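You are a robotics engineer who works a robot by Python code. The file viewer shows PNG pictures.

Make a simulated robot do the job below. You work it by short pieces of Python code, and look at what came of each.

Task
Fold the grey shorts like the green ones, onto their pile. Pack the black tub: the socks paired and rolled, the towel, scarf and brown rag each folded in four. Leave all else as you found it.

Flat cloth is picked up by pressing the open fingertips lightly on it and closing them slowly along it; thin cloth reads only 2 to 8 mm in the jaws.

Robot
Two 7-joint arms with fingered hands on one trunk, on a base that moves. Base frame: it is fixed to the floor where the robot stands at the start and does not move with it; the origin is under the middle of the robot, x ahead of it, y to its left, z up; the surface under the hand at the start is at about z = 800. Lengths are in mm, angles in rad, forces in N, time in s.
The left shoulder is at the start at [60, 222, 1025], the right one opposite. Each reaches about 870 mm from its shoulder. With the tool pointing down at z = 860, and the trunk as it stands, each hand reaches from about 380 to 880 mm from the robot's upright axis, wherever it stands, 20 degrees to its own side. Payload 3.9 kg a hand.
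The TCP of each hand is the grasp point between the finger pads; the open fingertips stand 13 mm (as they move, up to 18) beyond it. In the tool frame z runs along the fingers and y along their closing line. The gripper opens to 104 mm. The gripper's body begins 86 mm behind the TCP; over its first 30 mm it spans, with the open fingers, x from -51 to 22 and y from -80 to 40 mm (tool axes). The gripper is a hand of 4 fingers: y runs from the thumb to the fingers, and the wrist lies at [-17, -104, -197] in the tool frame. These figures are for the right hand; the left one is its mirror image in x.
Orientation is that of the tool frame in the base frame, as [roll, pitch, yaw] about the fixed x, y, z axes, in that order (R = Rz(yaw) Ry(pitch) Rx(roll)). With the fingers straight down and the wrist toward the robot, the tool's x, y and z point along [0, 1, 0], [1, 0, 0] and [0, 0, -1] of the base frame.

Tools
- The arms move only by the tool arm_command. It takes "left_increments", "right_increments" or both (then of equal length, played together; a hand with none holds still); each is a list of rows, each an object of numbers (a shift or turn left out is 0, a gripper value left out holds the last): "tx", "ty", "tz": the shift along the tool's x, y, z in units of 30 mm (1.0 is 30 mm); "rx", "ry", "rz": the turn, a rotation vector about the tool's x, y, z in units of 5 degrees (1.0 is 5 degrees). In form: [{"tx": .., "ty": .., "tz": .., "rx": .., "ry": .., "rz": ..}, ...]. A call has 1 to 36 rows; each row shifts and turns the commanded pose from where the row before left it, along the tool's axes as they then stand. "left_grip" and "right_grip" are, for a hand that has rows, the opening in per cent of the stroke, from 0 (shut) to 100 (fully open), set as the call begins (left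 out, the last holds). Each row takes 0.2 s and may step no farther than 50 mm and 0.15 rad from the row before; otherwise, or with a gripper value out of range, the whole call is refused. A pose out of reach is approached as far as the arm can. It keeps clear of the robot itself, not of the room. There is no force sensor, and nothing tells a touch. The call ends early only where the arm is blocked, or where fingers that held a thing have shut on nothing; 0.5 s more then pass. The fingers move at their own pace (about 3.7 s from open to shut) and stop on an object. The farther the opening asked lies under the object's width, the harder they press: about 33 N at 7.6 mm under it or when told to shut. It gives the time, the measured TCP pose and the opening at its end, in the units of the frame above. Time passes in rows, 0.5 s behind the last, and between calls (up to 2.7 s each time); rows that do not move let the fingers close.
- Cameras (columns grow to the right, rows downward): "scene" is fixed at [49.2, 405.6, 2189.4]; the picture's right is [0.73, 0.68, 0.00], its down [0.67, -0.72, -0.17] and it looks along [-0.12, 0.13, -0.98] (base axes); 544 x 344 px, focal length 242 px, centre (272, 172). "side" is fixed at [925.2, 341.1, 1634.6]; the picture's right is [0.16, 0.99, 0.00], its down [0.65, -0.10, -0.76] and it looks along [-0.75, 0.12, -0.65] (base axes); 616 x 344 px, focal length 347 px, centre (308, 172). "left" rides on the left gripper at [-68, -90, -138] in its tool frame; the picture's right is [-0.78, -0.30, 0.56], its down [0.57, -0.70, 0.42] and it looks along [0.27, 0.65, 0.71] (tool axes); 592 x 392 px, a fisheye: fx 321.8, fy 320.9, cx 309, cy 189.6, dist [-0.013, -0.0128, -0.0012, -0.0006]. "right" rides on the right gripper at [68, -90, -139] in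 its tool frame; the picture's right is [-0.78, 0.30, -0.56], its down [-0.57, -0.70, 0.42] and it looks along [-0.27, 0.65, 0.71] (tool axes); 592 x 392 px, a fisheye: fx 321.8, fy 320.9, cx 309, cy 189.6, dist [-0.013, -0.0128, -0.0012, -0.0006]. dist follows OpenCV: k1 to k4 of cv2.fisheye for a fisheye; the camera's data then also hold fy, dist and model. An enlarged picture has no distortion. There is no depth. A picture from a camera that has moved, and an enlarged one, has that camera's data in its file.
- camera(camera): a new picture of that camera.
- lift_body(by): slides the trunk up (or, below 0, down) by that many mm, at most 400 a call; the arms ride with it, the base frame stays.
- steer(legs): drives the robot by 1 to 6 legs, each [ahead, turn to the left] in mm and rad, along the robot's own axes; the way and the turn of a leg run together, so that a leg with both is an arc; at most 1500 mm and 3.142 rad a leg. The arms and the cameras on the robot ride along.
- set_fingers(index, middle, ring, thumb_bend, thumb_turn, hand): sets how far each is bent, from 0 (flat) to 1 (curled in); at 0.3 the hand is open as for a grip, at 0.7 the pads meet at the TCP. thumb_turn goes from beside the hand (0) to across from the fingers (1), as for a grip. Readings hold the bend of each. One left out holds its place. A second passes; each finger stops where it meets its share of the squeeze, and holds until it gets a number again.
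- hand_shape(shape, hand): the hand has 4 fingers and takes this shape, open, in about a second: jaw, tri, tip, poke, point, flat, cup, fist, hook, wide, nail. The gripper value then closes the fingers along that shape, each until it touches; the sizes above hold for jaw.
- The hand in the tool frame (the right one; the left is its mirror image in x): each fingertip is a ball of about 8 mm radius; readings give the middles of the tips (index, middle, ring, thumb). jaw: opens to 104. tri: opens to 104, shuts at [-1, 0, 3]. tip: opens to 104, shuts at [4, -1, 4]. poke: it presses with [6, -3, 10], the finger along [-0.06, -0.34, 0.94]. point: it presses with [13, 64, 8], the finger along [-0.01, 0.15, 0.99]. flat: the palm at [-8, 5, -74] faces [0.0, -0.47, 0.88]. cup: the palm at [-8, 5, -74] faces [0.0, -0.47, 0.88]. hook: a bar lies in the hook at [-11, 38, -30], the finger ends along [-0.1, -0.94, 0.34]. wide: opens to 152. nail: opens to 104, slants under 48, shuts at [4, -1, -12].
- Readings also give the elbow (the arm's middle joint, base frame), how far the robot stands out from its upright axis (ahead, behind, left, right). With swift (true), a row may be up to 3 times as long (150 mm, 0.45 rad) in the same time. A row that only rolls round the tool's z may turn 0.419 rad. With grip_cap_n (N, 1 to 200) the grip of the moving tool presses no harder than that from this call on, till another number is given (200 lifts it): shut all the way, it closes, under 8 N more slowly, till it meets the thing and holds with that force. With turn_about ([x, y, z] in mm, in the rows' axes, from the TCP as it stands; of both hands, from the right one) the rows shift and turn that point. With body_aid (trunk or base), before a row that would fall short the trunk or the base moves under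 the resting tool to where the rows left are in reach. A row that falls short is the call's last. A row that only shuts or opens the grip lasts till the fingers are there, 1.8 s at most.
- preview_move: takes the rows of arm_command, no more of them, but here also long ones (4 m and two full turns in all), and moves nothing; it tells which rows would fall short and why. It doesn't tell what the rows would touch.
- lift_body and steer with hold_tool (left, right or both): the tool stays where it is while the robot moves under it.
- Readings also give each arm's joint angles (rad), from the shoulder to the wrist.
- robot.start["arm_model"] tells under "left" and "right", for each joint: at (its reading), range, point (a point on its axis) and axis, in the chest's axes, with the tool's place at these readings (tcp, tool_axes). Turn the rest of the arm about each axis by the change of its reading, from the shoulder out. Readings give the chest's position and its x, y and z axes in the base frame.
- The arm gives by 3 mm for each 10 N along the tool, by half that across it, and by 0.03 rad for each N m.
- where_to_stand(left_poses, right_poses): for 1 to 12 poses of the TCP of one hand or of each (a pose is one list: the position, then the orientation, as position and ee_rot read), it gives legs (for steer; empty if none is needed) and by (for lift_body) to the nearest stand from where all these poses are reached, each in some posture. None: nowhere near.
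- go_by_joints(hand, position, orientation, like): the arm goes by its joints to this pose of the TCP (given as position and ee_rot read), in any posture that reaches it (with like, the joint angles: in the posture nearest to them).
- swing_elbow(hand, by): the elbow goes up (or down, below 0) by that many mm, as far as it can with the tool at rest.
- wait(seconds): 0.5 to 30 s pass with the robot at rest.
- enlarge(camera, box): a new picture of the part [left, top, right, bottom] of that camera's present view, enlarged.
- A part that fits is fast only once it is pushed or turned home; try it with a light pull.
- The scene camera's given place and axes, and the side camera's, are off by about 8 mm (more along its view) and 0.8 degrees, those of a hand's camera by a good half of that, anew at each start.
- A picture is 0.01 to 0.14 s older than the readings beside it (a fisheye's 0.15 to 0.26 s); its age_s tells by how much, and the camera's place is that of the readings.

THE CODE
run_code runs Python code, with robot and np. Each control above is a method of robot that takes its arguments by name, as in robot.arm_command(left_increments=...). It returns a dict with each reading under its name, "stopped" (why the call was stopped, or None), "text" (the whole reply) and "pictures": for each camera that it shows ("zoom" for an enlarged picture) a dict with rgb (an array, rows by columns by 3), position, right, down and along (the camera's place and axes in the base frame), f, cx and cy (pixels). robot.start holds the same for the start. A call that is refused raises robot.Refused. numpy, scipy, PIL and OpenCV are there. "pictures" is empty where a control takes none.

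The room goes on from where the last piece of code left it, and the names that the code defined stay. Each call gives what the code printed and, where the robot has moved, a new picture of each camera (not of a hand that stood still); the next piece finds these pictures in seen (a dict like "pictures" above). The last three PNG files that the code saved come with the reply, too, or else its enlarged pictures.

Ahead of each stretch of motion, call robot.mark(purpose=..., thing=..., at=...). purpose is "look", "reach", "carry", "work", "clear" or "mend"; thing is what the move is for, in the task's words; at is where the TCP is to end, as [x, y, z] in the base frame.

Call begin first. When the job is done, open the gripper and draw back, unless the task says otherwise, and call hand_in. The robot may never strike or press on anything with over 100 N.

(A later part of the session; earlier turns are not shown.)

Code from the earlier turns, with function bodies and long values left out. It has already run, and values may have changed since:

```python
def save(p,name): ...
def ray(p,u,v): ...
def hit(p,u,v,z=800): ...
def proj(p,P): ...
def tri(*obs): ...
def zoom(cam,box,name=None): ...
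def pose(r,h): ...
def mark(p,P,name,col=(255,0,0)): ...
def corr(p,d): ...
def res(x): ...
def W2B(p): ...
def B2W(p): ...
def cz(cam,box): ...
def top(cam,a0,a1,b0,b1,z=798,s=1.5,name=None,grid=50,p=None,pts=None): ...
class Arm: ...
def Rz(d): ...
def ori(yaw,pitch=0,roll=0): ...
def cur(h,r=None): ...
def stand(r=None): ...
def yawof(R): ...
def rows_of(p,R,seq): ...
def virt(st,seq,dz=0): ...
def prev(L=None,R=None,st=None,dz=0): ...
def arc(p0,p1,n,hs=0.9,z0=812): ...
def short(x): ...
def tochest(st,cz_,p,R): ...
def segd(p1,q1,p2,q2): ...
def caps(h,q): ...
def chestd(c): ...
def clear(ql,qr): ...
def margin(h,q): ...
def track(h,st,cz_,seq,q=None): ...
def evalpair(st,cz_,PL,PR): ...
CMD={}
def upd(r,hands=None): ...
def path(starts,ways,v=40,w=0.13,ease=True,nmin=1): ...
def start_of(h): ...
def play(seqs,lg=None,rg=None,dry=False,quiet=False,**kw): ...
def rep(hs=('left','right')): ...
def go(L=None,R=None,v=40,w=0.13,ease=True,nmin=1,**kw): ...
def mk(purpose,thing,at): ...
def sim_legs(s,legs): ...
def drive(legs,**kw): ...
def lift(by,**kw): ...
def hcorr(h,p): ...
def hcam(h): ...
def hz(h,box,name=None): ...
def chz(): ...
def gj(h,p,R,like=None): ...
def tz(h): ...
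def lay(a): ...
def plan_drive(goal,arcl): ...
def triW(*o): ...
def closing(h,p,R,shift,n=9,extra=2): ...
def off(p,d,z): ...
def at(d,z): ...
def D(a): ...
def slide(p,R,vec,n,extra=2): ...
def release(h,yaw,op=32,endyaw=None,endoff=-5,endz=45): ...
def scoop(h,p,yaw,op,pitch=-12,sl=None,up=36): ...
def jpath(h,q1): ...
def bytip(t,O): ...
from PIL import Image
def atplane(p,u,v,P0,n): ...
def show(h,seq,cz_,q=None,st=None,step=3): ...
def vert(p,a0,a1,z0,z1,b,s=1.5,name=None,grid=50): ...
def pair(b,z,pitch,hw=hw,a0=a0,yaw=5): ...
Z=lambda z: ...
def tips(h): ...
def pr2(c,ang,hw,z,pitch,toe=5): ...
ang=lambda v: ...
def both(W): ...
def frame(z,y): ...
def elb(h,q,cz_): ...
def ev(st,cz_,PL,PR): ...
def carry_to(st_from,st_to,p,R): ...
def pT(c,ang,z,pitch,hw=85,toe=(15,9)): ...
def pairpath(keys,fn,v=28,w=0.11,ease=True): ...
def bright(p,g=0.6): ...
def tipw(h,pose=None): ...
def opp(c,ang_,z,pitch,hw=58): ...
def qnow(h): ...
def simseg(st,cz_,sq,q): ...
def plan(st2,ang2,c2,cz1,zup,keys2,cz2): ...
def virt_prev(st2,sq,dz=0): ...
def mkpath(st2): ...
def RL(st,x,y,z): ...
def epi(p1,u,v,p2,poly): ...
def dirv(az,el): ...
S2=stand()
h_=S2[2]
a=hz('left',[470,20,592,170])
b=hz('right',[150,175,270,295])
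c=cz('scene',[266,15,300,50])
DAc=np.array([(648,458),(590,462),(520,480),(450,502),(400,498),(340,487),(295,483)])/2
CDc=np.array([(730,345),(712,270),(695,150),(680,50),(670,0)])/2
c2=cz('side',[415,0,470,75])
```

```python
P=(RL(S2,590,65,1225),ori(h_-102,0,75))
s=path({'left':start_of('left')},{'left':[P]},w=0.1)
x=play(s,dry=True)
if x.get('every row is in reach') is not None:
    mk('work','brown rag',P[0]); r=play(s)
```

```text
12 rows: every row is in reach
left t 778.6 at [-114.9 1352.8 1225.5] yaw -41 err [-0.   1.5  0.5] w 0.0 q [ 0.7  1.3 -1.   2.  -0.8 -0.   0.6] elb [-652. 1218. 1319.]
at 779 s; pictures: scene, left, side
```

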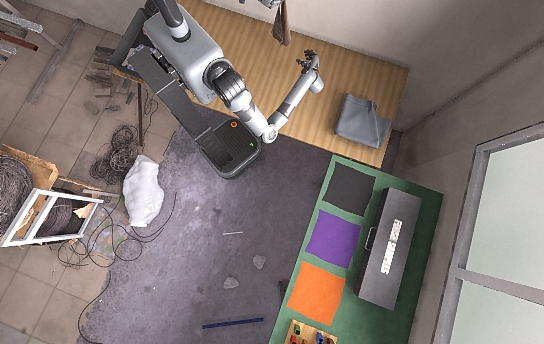

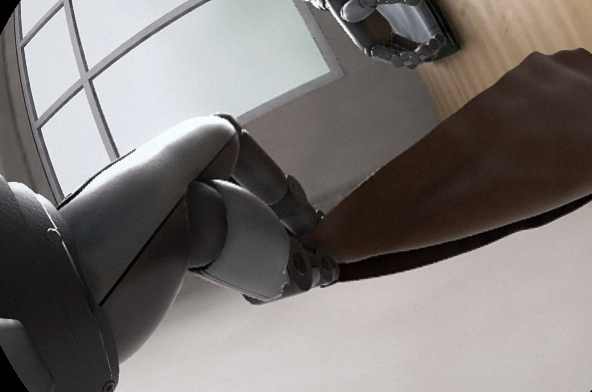

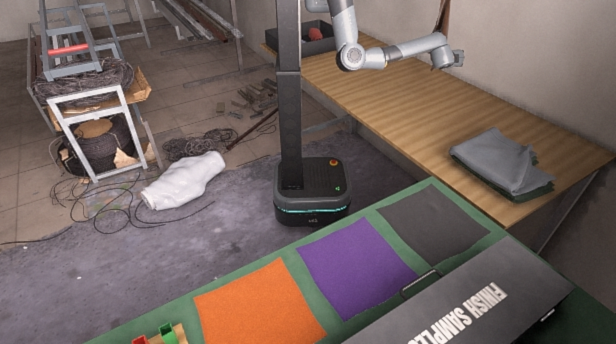

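```python
a=hz('left',[470,20,592,170]); b=hz('right',[140,160,280,330]); c=cz('scene',[260,15,300,58])
Image.fromarray(bright(a,.6)).save('t1.png'); Image.fromarray(bright(b,.7)).save('t2.png'); Image.fromarray(bright(c,.7)).resize((1088,688),Image.LANCZOS).save('t3.png')
```

```text
at 779 s; pictures: t1.png, t2.png, t3.png
```

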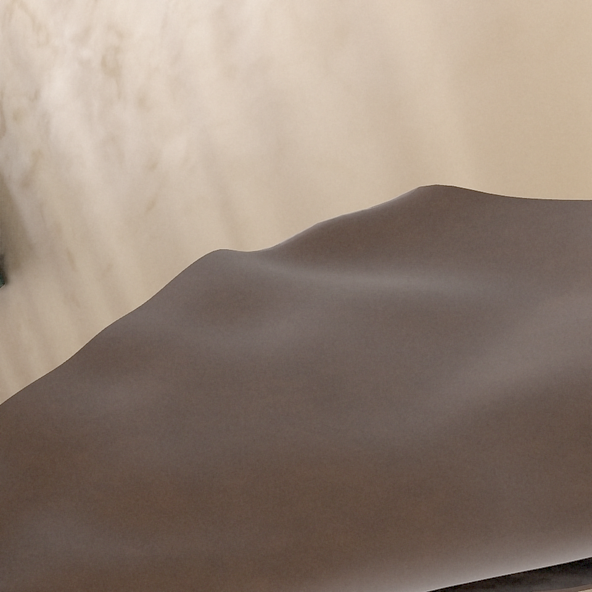

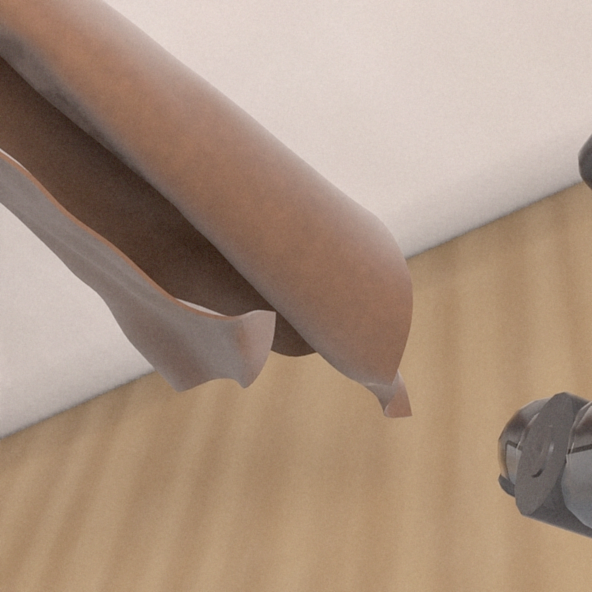

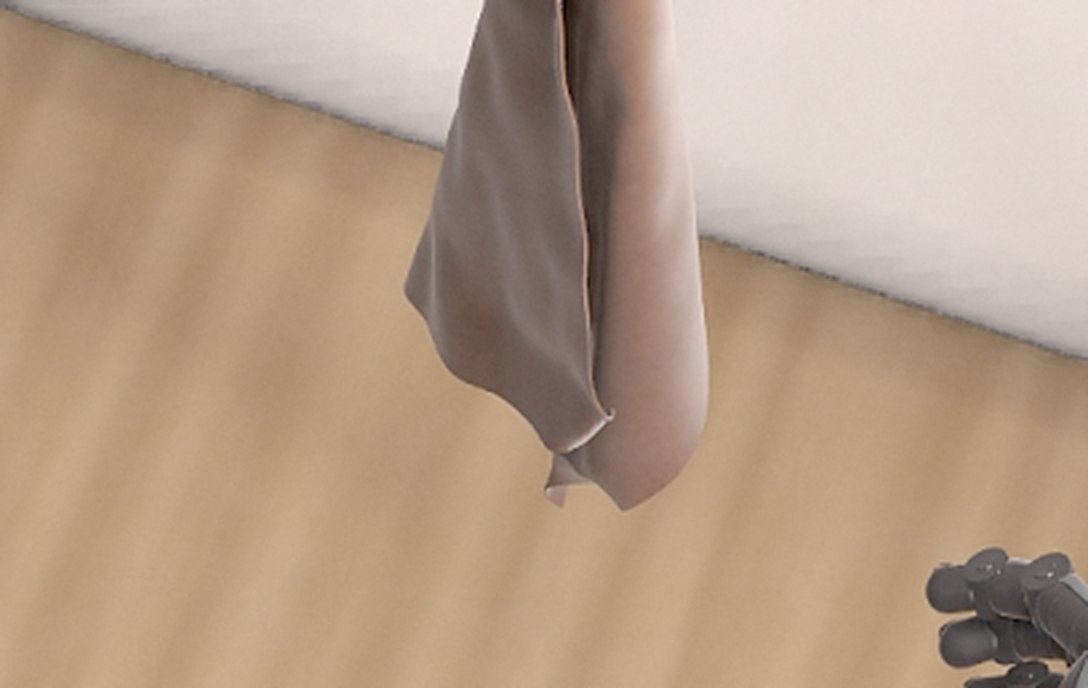

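```python
CDa=[(218,250),(190,268),(150,300),(105,330),(70,362),(0,405)]
CDc=np.array([(610,418),(597,390),(588,310),(586,220),(575,120),(560,50),(560,0)])/2
f1=lambda r_:[x.round(1) if hasattr(x,'round') else x for x in r_]
for uv in [(238,317),(215,313),(175,297),(130,260),(70,212),(3,152)]: print('CD',uv,f1(epi(b,*uv,a,CDa)),f1(epi(b,*uv,c,CDc)))
print('P2',triW((b,245,388),(a,436,185)),triW((b,245,388),(c,560/2,452/2)),triW((a,436,185),(c,560/2,452/2)))
print('P1',triW((a,218,250),(c,610/2,418/2)))
DAc=np.array([(560,452),(530,420),(495,392),(450,370),(428,320),(405,292)])/2
for uv in [(232,380),(215,379),(195,386),(178,391)]: print('DA',uv,f1(epi(b,*uv,c,DAc)))
print('back roll bottom',triW((b,390,385),(c,624/2,511/2)))
print('A',triW((b,411,416),(c,561/2,505/2)))
pL,RLh=cur('right'); print(pL)
```

```text
CD (238, 317) [array([ -79. , 1304.8, 1003.7]), 6.2, array([218., 250.])] [array([ -76.7, 1296.4, 1005. ]), 1.4, array([305., 209.])]
CD (215, 313) [array([ -83.7, 1304.7, 1008.3]), 5.9, array([218., 250.])] [array([ -74.2, 1288.6, 1015.3]), 1.2, array([305., 209.])]
CD (175, 297) [array([ -91.6, 1305.6, 1017.2]), 4.1, array([218., 250.])] [array([ -72.3, 1280. , 1030.7]), 0.0, array([303.4, 205.5])]
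CD (130, 260) [array([ -99.1, 1308.4, 1029.8]), 0.0, array([212.2, 253.8])] [array([ -81.4, 1289.6, 1041.3]), 0.1, array([296.6, 178.3])]
CD (70, 212) [array([-102.6, 1311.5, 1051. ]), 0.0, array([155., 296.])] [array([ -85.7, 1293.5, 1059.9]), 0.0, array([293.9, 151.2])]
CD (3, 152) [array([-105.3, 1315.2, 1074.3]), 0.1, array([ 89. , 344.7])] [array([ -88.5, 1297.3, 1081.2]), 0.1, array([293.2, 121.2])]
P2 (array([-105.4, 1313.6,  968.8]), [7.1, 7.1]) (array([ -94.6, 1296.3,  979.2]), [2.3, 2.3]) (array([ -97.1, 1317.3,  961.1]), [3.8, 3.8])
P1 (array([ -75.6, 1306. , 1001.8]), [4.7, 4.7])
DA (232, 380) [array([-155.6, 1355. ,  930.1]), 0.0, array([225.9, 185.5])]
DA (215, 379) [array([-149.4, 1343.8,  943.8]), 0.0, array([228.8, 186.8])]
DA (195, 386) [array([-150.7, 1337.5,  951. ]), 0.9, array([225., 185.])]
DA (178, 391) [array([-148.4, 1329.7,  959.7]), 1.7, array([225., 185.])]
back roll bottom (array([ -75.2, 1318.7,  932.3]), [1.6, 1.6])
A (array([-113.3, 1362. ,  866.1]), [2.2, 2.2])
[  58.  1219.7 1030.3]
at 779 s; pictures: none, as the robot has not moved
```

```python
Rd=ori(45,0,80); Gd=np.array([-98,1316,993.])
mk('reach','brown rag',Gd)
s=path({'right':start_of('right')},{'right':[(Gd-Rd[:,2]*80,Rd)]},v=22,w=0.1)
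t=track('right',S2,chz(),s['right']+[(Gd,Rd)],q=qnow('right')); print(t[-1][0].round(1),[round(clear(qnow('left'),x[0])) for x in t[::2]])
x=play(s,dry=True)
if x.get('every row is in reach') is not None: r=play(s,rg=36)
```

```text
[-0.   0.2 -0.5  1.6  0.9 -0.2  0.7] [184, 167, 154, 149]
7 rows: every row is in reach
right t 781.1 at [ -43.2 1259.9 1006.9] yaw 45 err [-0.9 -0.4  0. ] w 37.8 q [-0.1  0.2 -0.3  1.8  1.2 -0.3  0.4] elb [ -73.  714. 1093.]
at 781 s; pictures: scene, right, side
```

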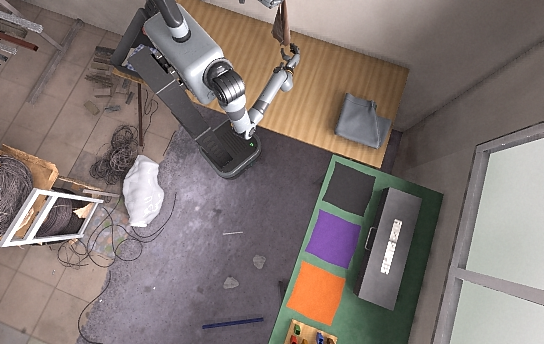

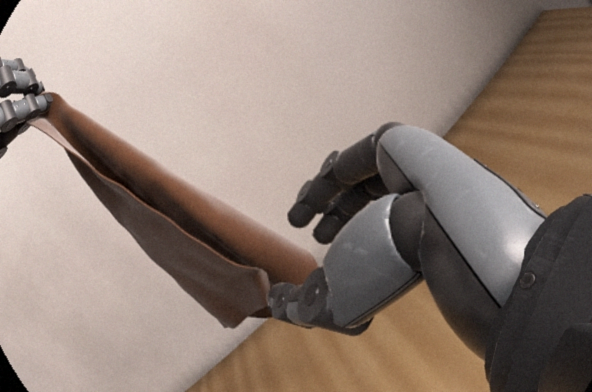

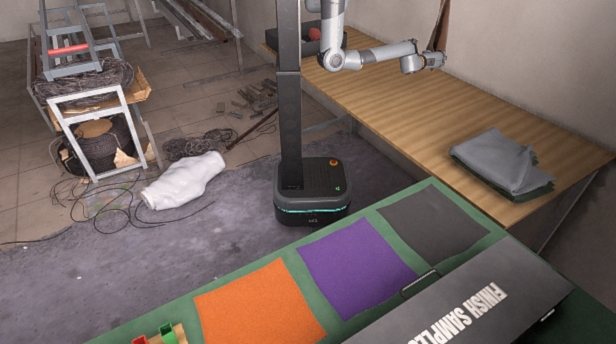

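```python
a=hz('left',[440,0,592,150]); b=hz('right',[130,150,350,370]); c=cz('scene',[266,20,306,60])
Image.fromarray(bright(a,.6)).save('t1.png'); Image.fromarray(bright(b,.7)).save('t2.png'); Image.fromarray(bright(c,.7)).resize((1088,688),Image.LANCZOS).save('t3.png')
for p_,k in((a,1),(b,1),(c,2)): print((proj(p_,W2B(np.array([Gd,*tipw('right')])))*k).round().tolist())
```

```text
[[336.0, 291.0], [111.0, 310.0], [141.0, 291.0], [170.0, 265.0], [155.0, 166.0]]
[[371.0, 291.0], [494.0, 143.0], [541.0, 175.0], [604.0, 209.0], [456.0, 322.0]]
[[467.0, 325.0], [635.0, 429.0], [637.0, 475.0], [643.0, 537.0], [487.0, 511.0]]
at 781 s; pictures: t1.png, t2.png, t3.png
```

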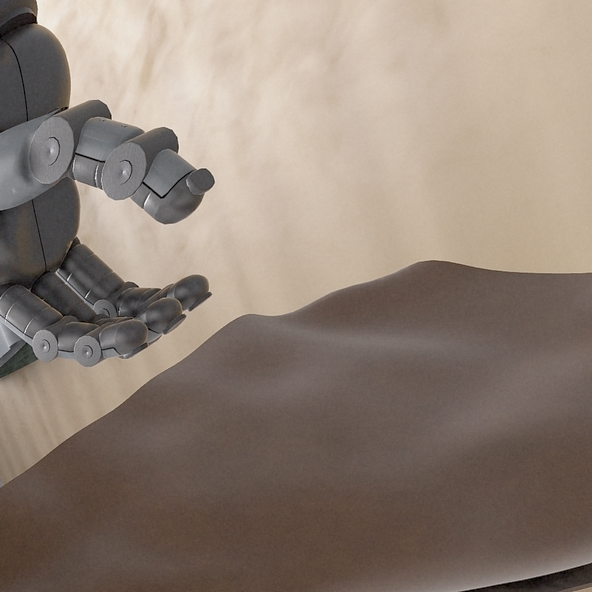

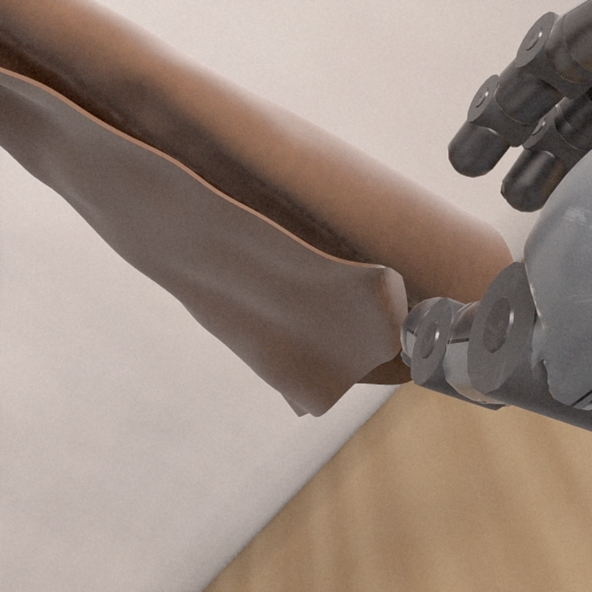

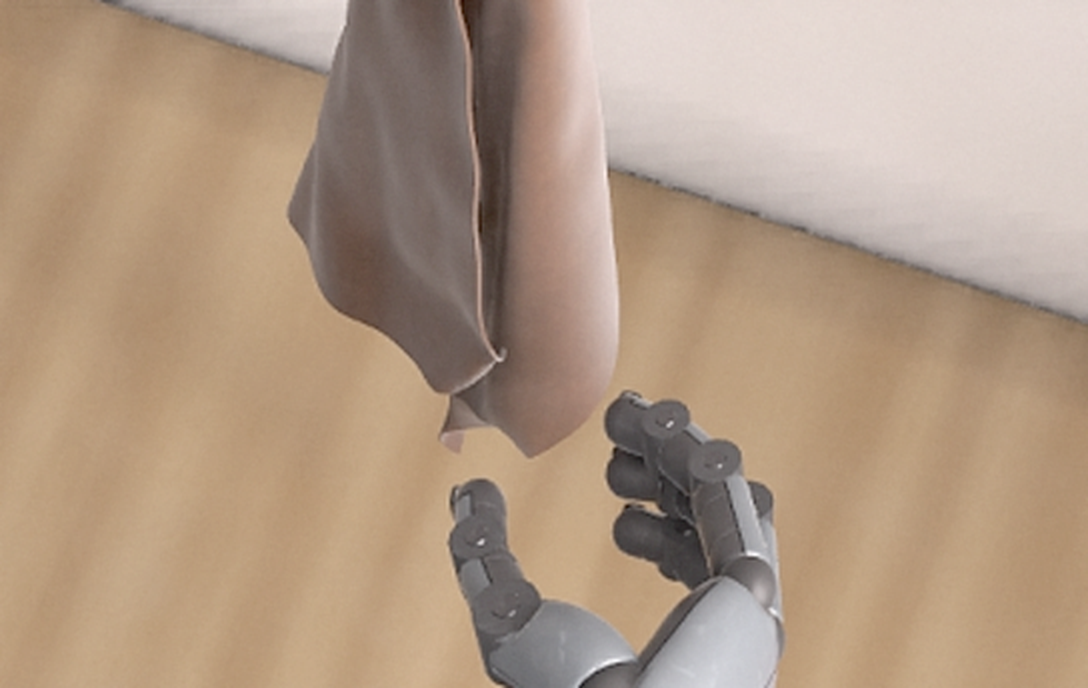

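```python
oa=np.array([17,28]); ob=np.array([-16,8]); oc=np.array([-7,-6])
pR,RR=cur('right')
def T3(ua=None,ub=None,uc=None):
    o=[]
    if ua is not None: o.append((a,*(np.array(ua)-oa)))
    if ub is not None: o.append((b,*(np.array(ub)-ob)))
    if uc is not None: o.append((c,*((np.array(uc)-oc)/2)))
    X,e=triW(*o); return X.round(1),((X-pR)@RR).round(1),e
print('P1',T3((245,315),(385,267),(500,360)))
print('P2',T3((430,261),(398,355),(447,394)))
print('P2',T3((430,261),None,(447,394)))
def epi2(p1,uv,o1,p2,poly,o2,k2=1):
    X,e,q=epi(p1,*(np.array(uv)-o1),p2,(np.array(poly)-o2)/k2); return X.round(1),((X-pR)@RR).round(1),e
CDa=[(245,315),(215,335),(180,365),(130,400),(95,420),(50,455),(0,488)]
CDc=[(500,360),(487,335),(479,250),(478,160),(470,60),(462,0)]
for uv in [(360,263),(330,256),(290,235),(240,205),(150,146)]: print('CD',uv,epi2(b,uv,ob,a,CDa,oa),epi2(b,uv,ob,c,CDc,oc,2))
DAc=[(447,394),(420,365),(385,332),(335,308),(310,255),(290,217)]
DAa=[(430,261),(470,268),(520,272),(592,273)]
for uv in [(385,364),(356,383),(335,402),(318,416)]: print('DA',uv,epi2(b,uv,ob,c,DAc,oc,2),epi2(b,uv,ob,a,DAa,oa))
print('roll bottom',T3(None,(410,380),(532,457)))
```

```text
P1 (array([ -76.6, 1297. , 1004.2]), array([ 6.1,  2.6, 49.6]), [1.6, 1.5, 1.0])
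P2 (array([-100.5, 1309.1,  967.6]), array([-25.4,  -6.1,  81.1]), [0.9, 2.3, 2.4])
P2 (array([ -98.8, 1309.9,  965. ]), array([-28.1,  -4.3,  80.8]), [0.2, 0.2])
CD (360, 263) (array([ -80.7, 1297.6, 1009.8]), array([12.2,  0.1, 51.9]), 0.2) (array([ -80.8, 1297.4, 1009.7]), array([12.1, -0.1, 51.8]), 0.0)
CD (330, 256) (array([ -85.1, 1298.2, 1018.3]), array([21.3, -2.5, 53.9]), 0.1) (array([ -91.5, 1317.4, 1010.5]), array([16.7,  6.4, 73.1]), 0.0)
CD (290, 235) (array([ -87.9, 1300. , 1032. ]), array([35.3, -3.2, 54.7]), 0.0) (array([-110.5, 1364.3, 1010.2]), array([ 24.5,  26.1, 119. ]), 0.0)
CD (240, 205) (array([ -90.9, 1303.5, 1049. ]), array([52.8, -2.8, 56.2]), 0.1) (array([-109.3, 1354.9, 1036.2]), array([ 48.8,  20.4, 107.1]), 0.0)
CD (150, 146) (array([ -93.6, 1306.5, 1079.6]), array([83.7, -2.3, 54.8]), 0.1) (array([ -97.5, 1317.1, 1078.5]), array([84.4,  2.4, 65. ]), 0.0)
DA (385, 364) (array([-111.2, 1316.7,  965.1]), array([-25.6,  -8.3,  94.2]), 0.1) (array([-115.5, 1326.3,  959. ]), array([-29.9,  -4.5, 105. ]), 0.0)
DA (356, 383) (array([-128.2, 1326.8,  962.1]), array([-25.2, -13.1, 113.6]), 0.0) (array([-128.7, 1330.9,  961. ]), array([-25.7, -10.6, 117. ]), 1.6)
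DA (335, 402) (array([-140.2, 1329. ,  961.5]), array([-23.9, -20.1, 123.6]), 0.1) (array([-135.3, 1328.4,  966. ]), array([-20.2, -17. , 118.9]), 4.7)
DA (318, 416) (array([-161.6, 1352.2,  948.7]), array([-31. , -18.9, 156.9]), 0.0) (array([-140. , 1326.1,  970.4]), array([-15.6, -21.9, 119.9]), 6.9)
roll bottom (array([ -69.2, 1259.7, 1000.3]), array([ -3.2, -18.6,  19.2]), [16.1, 16.1])
at 781 s; pictures: none, as the robot has not moved
```

```python
pR0,RR0=CMD['right']
TT=lambda x,y,z:(pR0+RR0@np.array([x,y,z],float),RR0)
r=go(R=[TT(44,-17,22),TT(48,-17,77)],v=16)
a=hz('left',[420,0,592,170]); b=hz('right',[170,130,400,360]); c=cz('scene',[266,15,306,55])
Image.fromarray(bright(a,.6)).save('t1.png'); Image.fromarray(bright(b,.7)).save('t2.png'); Image.fromarray(bright(c,.7)).resize((1088,688),Image.LANCZOS).save('t3.png')
```

```text
right t 783.4 at [-114.6 1307.1 1040. ] yaw 45 err [-0.8 -0.7 -0.8] w 37.8 q [-0.1  0.  -0.5  1.8  0.6 -0.3  0.8] elb [-121.  751. 1088.]
at 784 s; pictures: scene, right, side, t1.png, t2.png, t3.png
```

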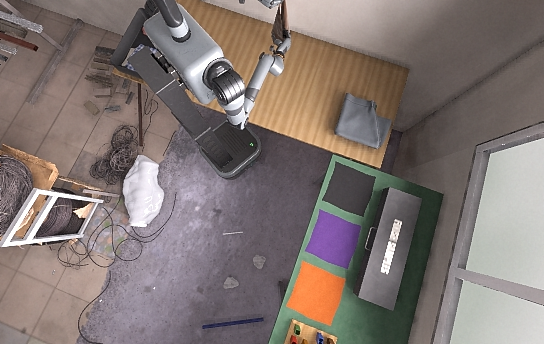

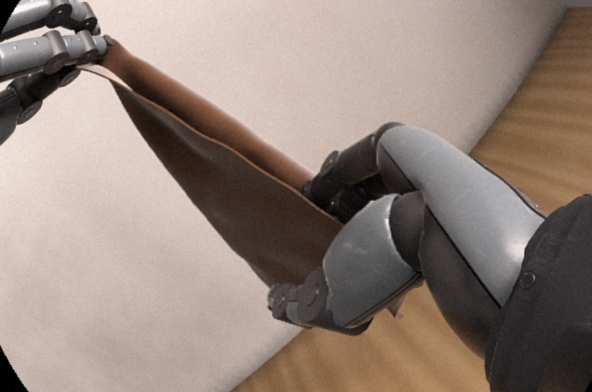

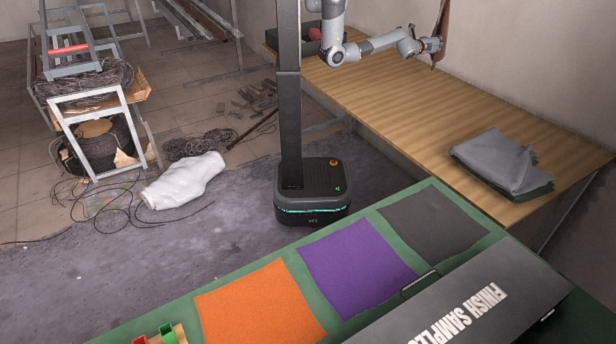

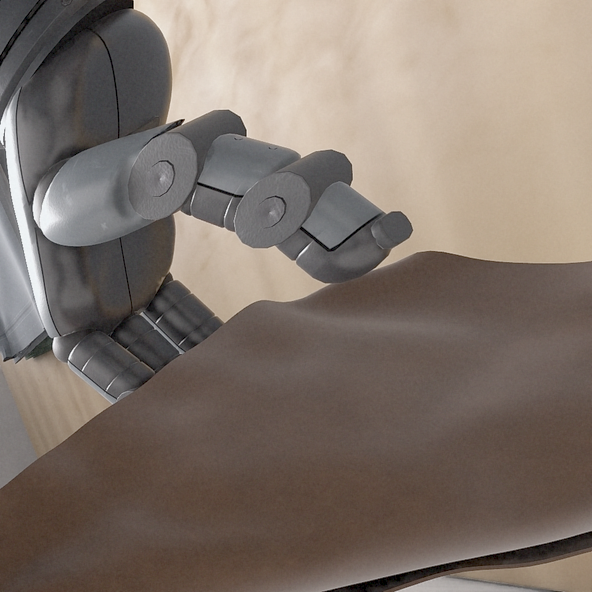

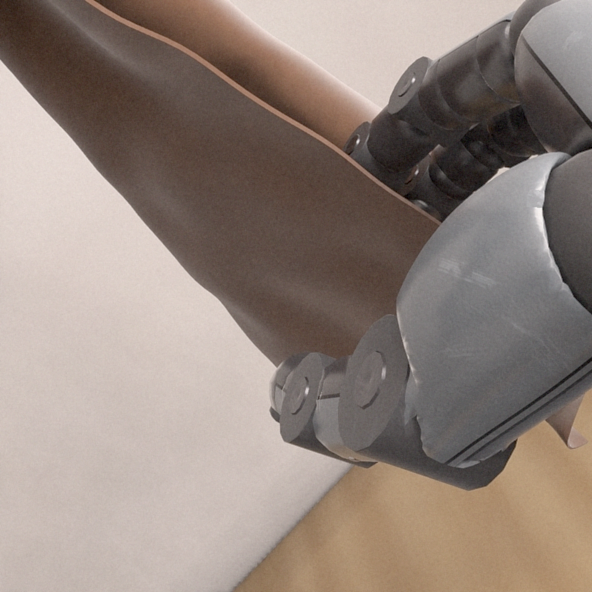

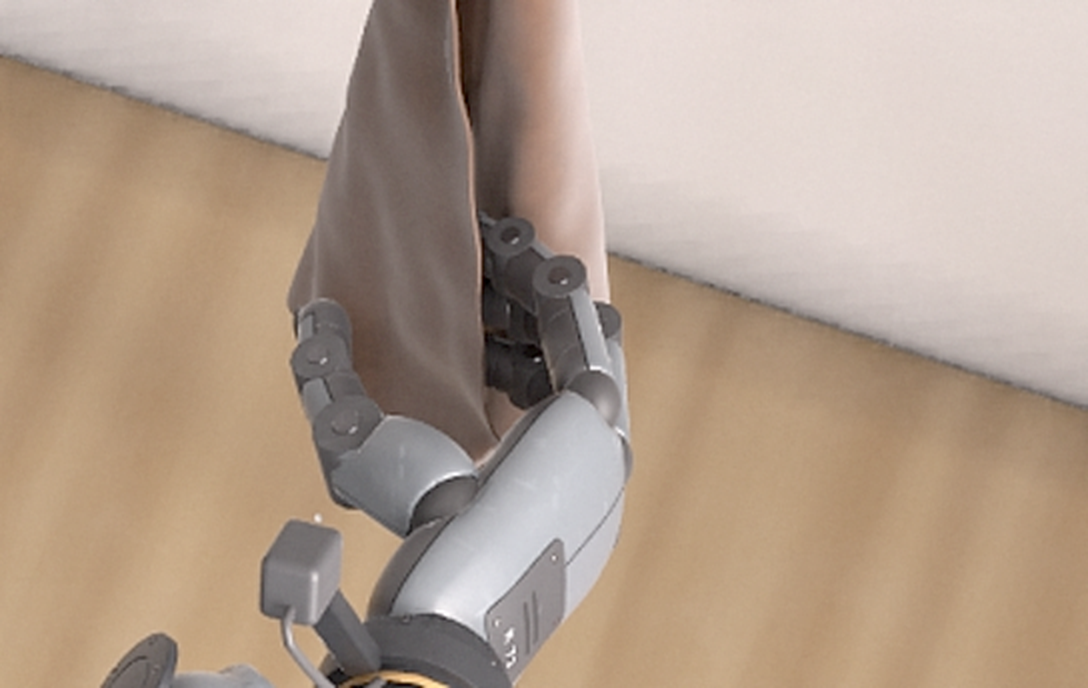

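```python
mk('work','brown rag',TT(0,-7,77)[0])
r=go(R=[TT(48,-7,77)],nmin=5,rg=12,ease=False)
r=go(R=[TT(1,-7,77)],v=9)
a=hz('left',[420,0,592,170]); b=hz('right',[190,150,400,360]); c=cz('scene',[268,22,302,56])
Image.fromarray(bright(a,.6)).save('t1.png'); Image.fromarray(bright(b,.7)).save('t2.png'); Image.fromarray(bright(c,.7)).resize((1088,688),Image.LANCZOS).save('t3.png')
```

```text
right t 785.8 at [-107.6 1314.5 1040.4] yaw 45 err [-0.9 -0.4 -0.4] w 13.3 q [-0.1  0.  -0.5  1.8  0.7 -0.3  0.8] elb [-115.  760. 1088.]
right t 787.8 at [-100.6 1308.4  993.5] yaw 45 err [ 0.4 -0.7 -1. ] w 13.3 q [-0.   0.2 -0.5  1.6  0.8 -0.1  0.7] elb [ -74.  755. 1090.]
at 788 s; pictures: scene, right, side, t1.png, t2.png, t3.png
```

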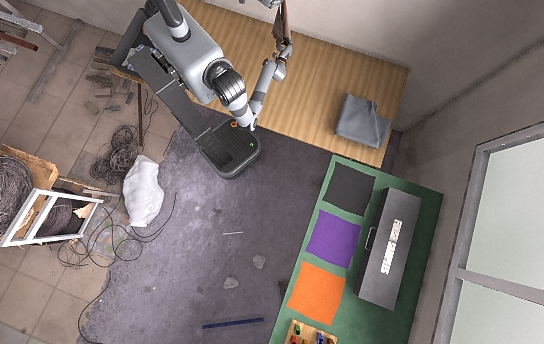

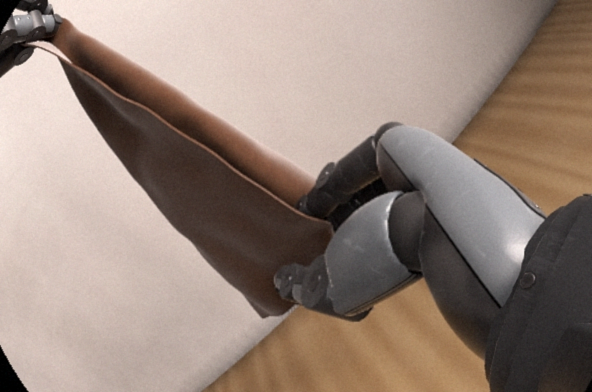

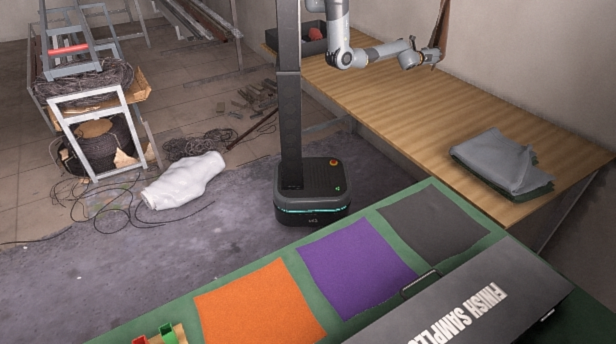

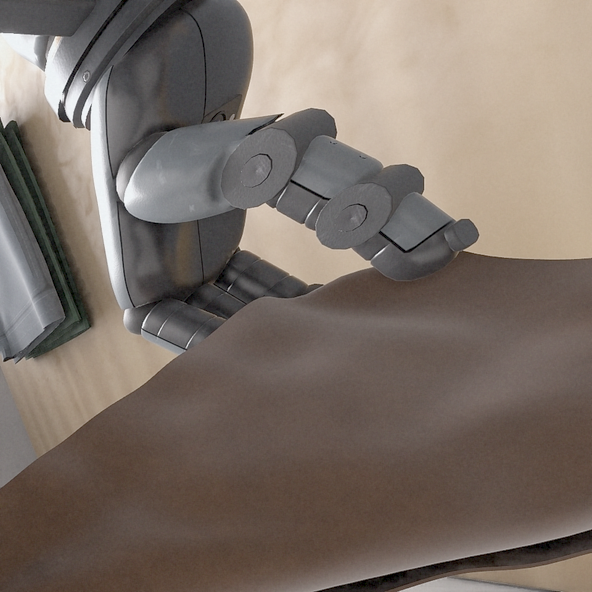

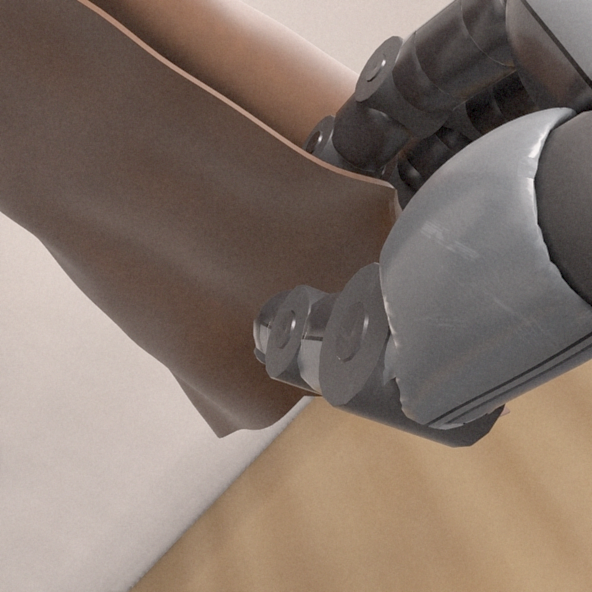

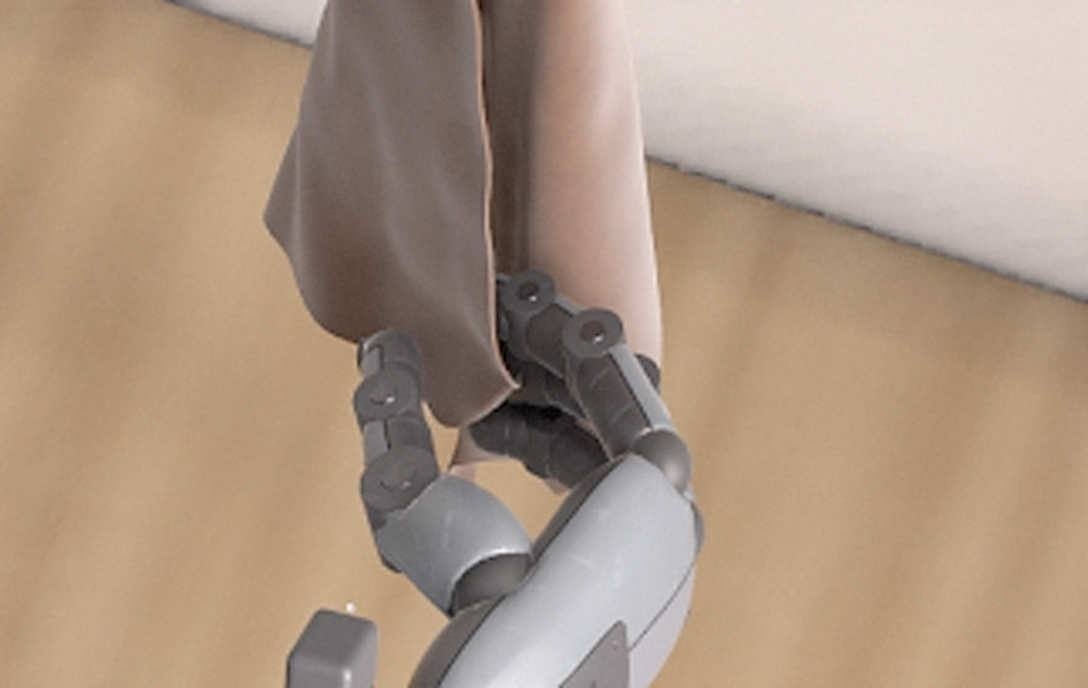

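```python
r=play({'right':[TT(2,-5,78)]*5},rg=0,grip_cap_n=14); tips('right')
b=hz('right',[190,150,400,360]); c=cz('scene',[268,22,302,56])
Image.fromarray(bright(b,.7)).save('t2.png'); Image.fromarray(bright(c,.7)).resize((1088,688),Image.LANCZOS).save('t3.png')
print(np.linalg.norm(cur('left')[0]-cur('right')[0]))
```

```text
right t 789.2 at [-100.1 1310.8  994.3] yaw 45 err [ 0.2 -0.5 -1. ] w 0.0 q [-0.   0.2 -0.5  1.6  0.8 -0.1  0.7] elb [ -74.  757. 1090.]
right tips [[6.6, 5.0, 5.2], [-11.2, 4.3, 4.3], [-29.5, 1.8, 0.7], [-1.4, -9.7, 4.0]] z [999.9 982.5 965.1 992.2]
235.3056310418431
at 790 s; pictures: scene, right, side, t2.png, t3.png
```

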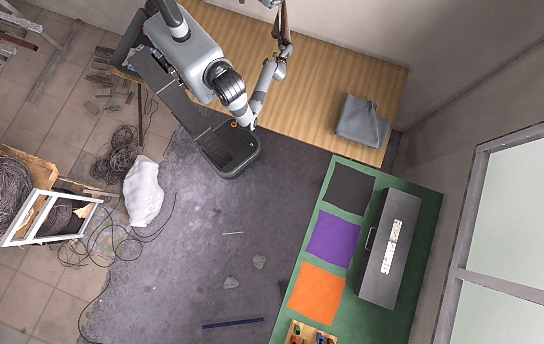

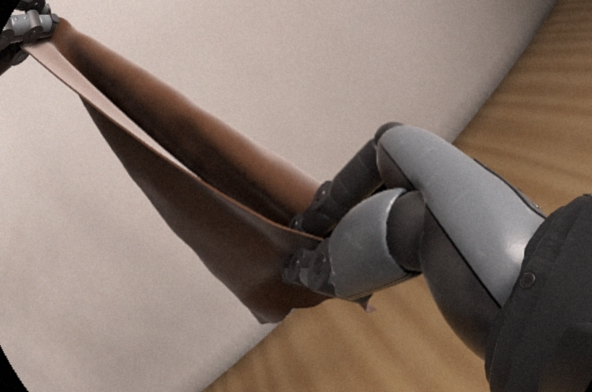

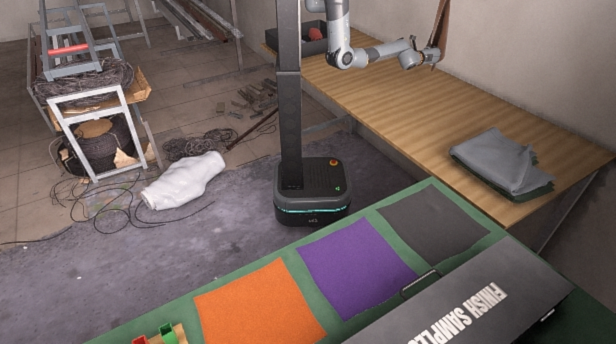

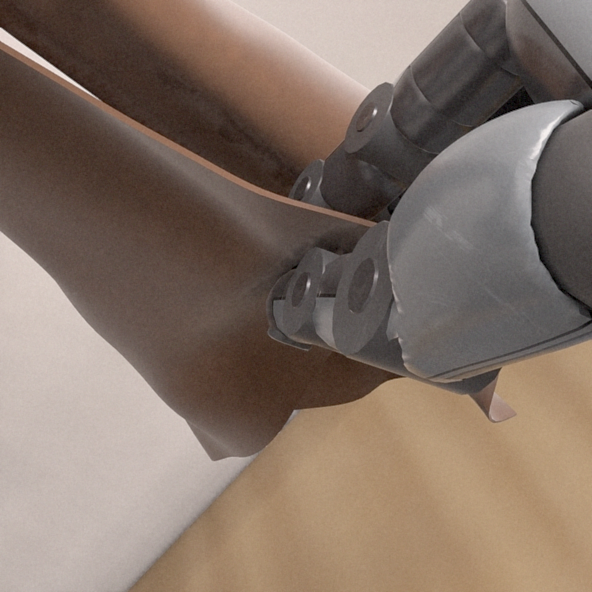

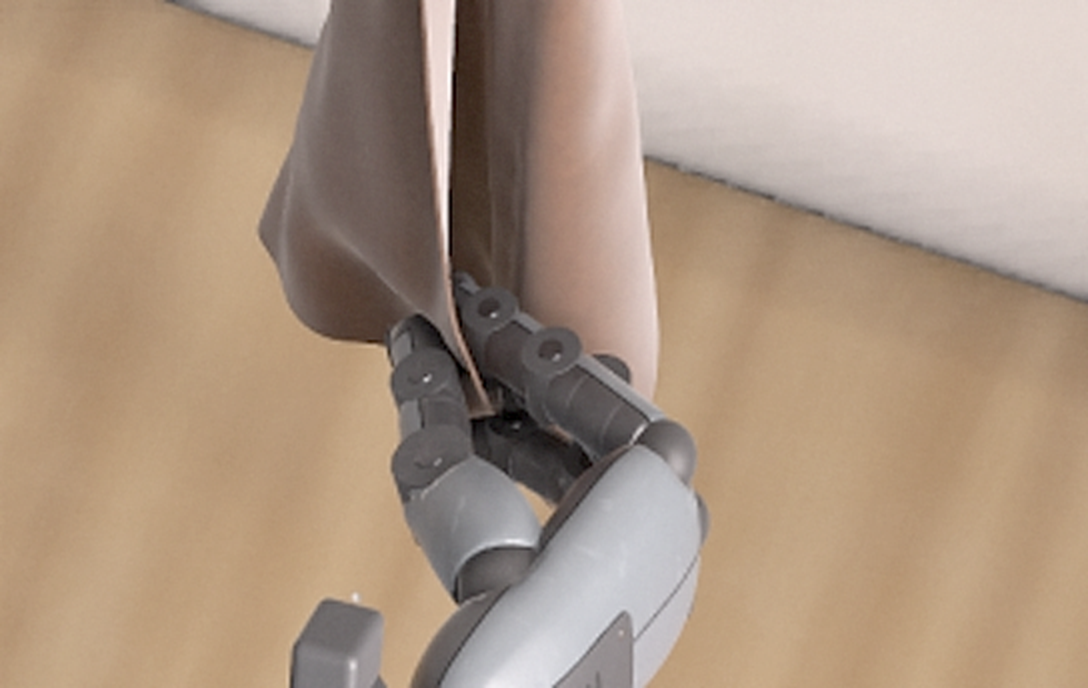

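```python
def toR(p): return (Rz(-h_)@(np.array(p)-[S2[0],S2[1],0])).round()
print(toR(cur('left')[0]),toR(cur('right')[0]))
WL=[(RL(S2,575,100,1215),ori(h_-55,0,55)),(RL(S2,555,118,1180),ori(h_-22,0,22)),(RL(S2,535,116,1120),ori(h_-2,0,0))]
WR=[(RL(S2,555,-35,1035),ori(h_-10,0,58)),(RL(S2,545,-90,1085),ori(h_-2,0,25)),(RL(S2,535,-116,1120),ori(h_+2,0,0))]
s=path({h:start_of(h) for h in('left','right')},{'left':WL,'right':WR},v=28,w=0.11)
print([round(np.linalg.norm(l[0]-r_[0])) for l,r_ in zip(s['left'],s['right'])])
print(simseg(S2,chz(),s,(qnow('left'),qnow('right')))[1])
x=play(s,dry=True)
```

```text
[ 591.   65. 1225.] [562.  33. 994.]
[233, 231, 229, 228, 227, 226, 226, 226, 226, 226, 227, 227, 227, 228, 228, 229, 229, 229, 229, 229, 231, 232]
e 0 m 0.21 0.28 clr 44 qL [ 1.   1.2 -1.2  2.3  0.6 -1.3  1.4] qR [ 0.7  1.  -1.   2.2  0.6 -1.4  1.3]
22 rows: every row is in reach
at 791 s; pictures: scene, side
```

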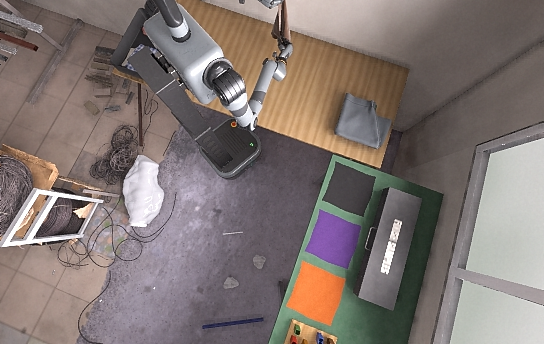

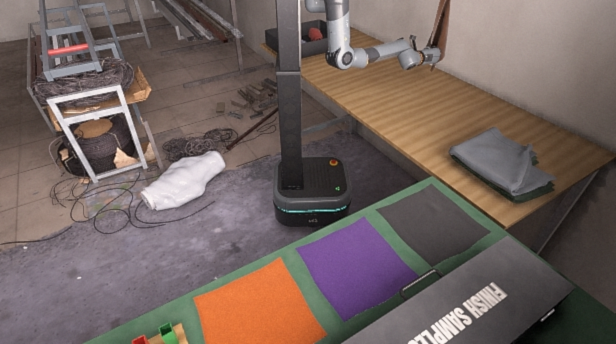

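```python
mk('work','brown rag',RL(S2,535,0,1120))
r=play(s)
```

```text
left t 795.6 at [-186.2 1328.6 1120.8] yaw 59 err [-0.1  0.8  0.8] w 0.0 q [ 1.1  1.2 -1.4  2.3  0.7 -1.2  1.5] elb [-601. 1253. 1374.]
right t 795.6 at [  15.6 1214.  1119.4] yaw 63 err [-1.4 -1.6 -0.6] w 0.0 q [ 0.4  0.6 -0.6  2.2  0.3 -1.6  0.9] elb [  80.  814. 1165.]
at 796 s; pictures: scene, right, left, side
```

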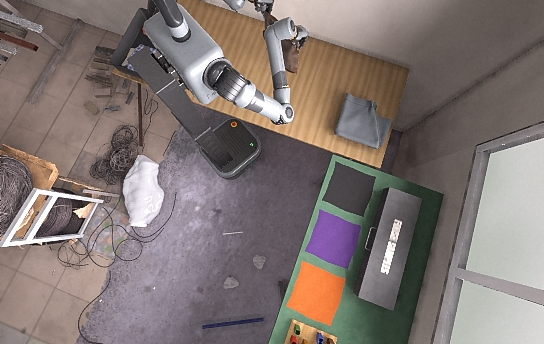

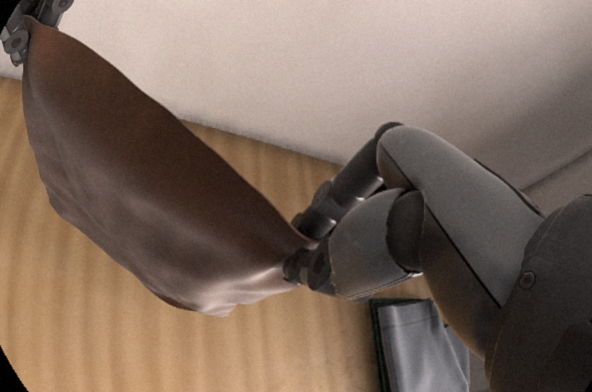

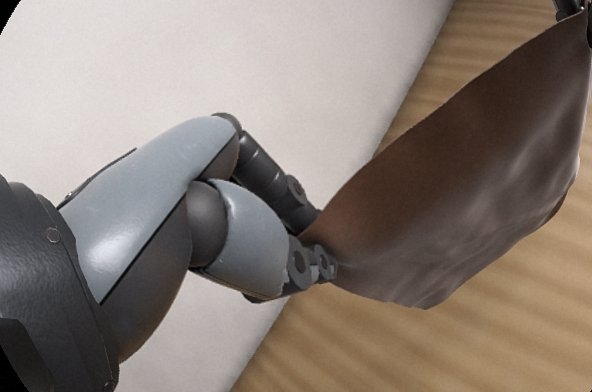

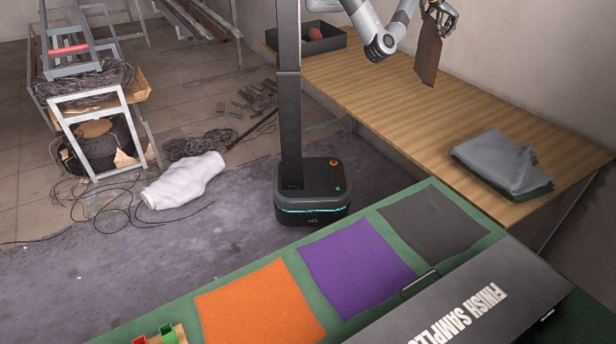

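```python
a=hz('left',[290,130,592,392]); b=hz('right',[0,130,310,392]); c=cz('side',[385,0,470,90])
Image.fromarray(bright(a,.6)).save('t1.png'); Image.fromarray(bright(b,.7)).save('t2.png'); Image.fromarray(bright(c,.7)).resize((1232,688),Image.LANCZOS).save('t3.png')
```

```text
at 797 s; pictures: t1.png, t2.png, t3.png
```

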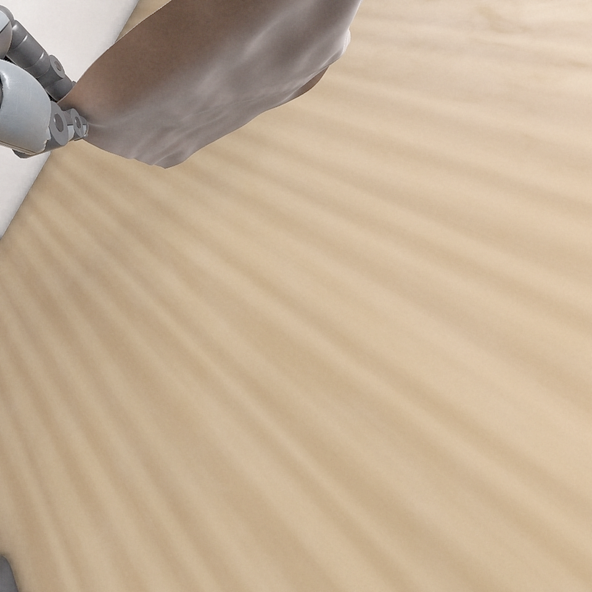

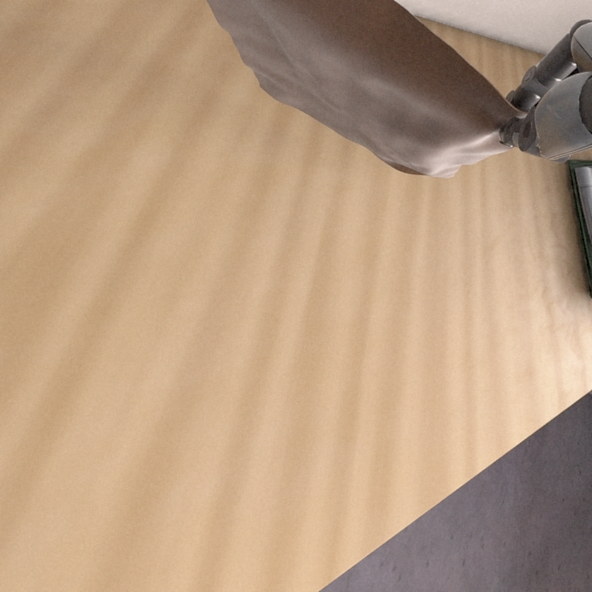

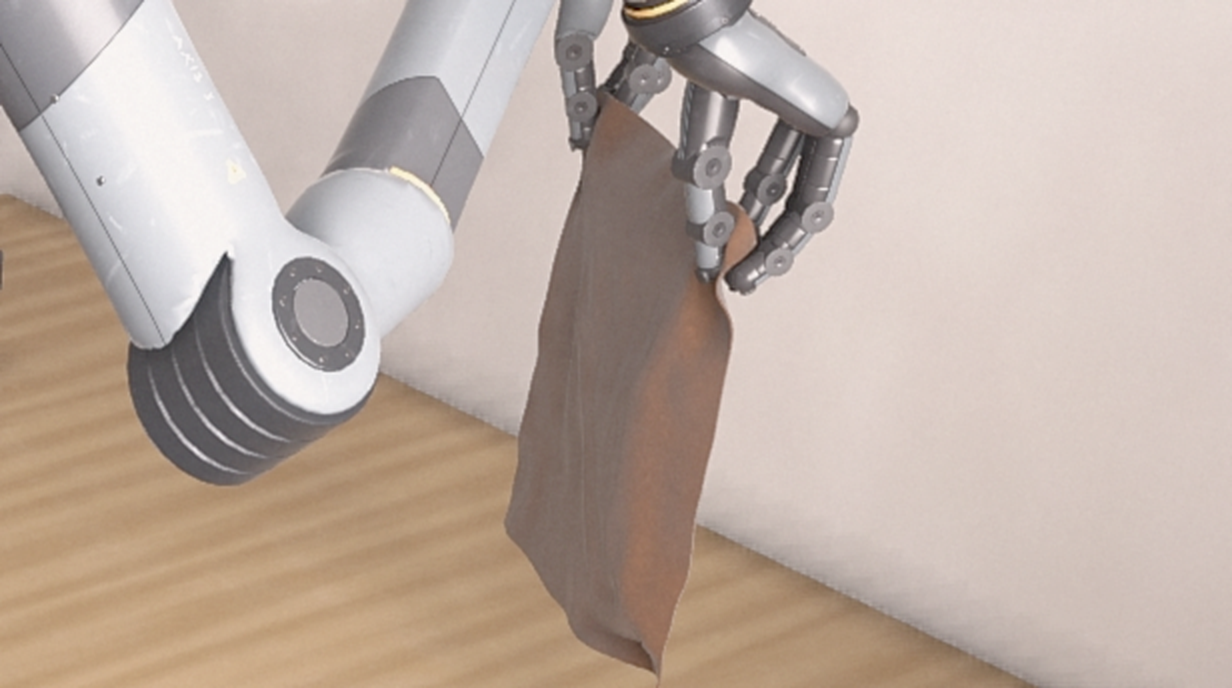

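```python
a=hcam('left'); b=hcam('right'); c=cz('side',[400,45,460,95])
Image.fromarray(bright(c,.7)).resize((1232,688),Image.LANCZOS).save('t3.png')
b2=hz('right',[140,260,260,340]); Image.fromarray(bright(b2,.7)).save('t2.png')
X,e=triW((a,426,309),(b,56,212)); print('B',X,toR(X),e)
topb=[(35,20),(70,38),(120,72),(180,120),(240,180),(285,222),(315,240)]
for uv in [(330,196),(375,155),(420,115),(470,78),(520,43),(560,20)]:
    X,e,q=epi(a,*uv,b,topb); print('top',toR(X),e)
hemb=[(56,212),(85,235),(110,258),(140,280),(160,297),(195,311),(228,316)]
for uv in [(450,295),(490,265),(520,238),(545,222),(565,200)]:
    X,e,q=epi(a,*uv,b,hemb); print('hem',toR(X),e)
```

```text
B [-198.3 1345.9  764.9] [545. 135. 765.] [5.8, 5.8]
top [663. 128. 985.] 3.2
top [ 567.   58. 1106.] 4.1
top [ 530.   31. 1153.] 4.2
top [ 514.   11. 1172.] 3.1
top [ 498.   -1. 1190.] 2.1
top [ 497.  -23. 1189.] 0.7
hem [  61.  -79. 3070.] 0.0
hem [-346.  347. 4966.] 0.0
hem [ 909. -378. -862.] 0.3
hem [ 559. -115.  695.] 0.1
hem [ 534. -118.  830.] 0.0
at 797 s; pictures: t3.png, t2.png
```

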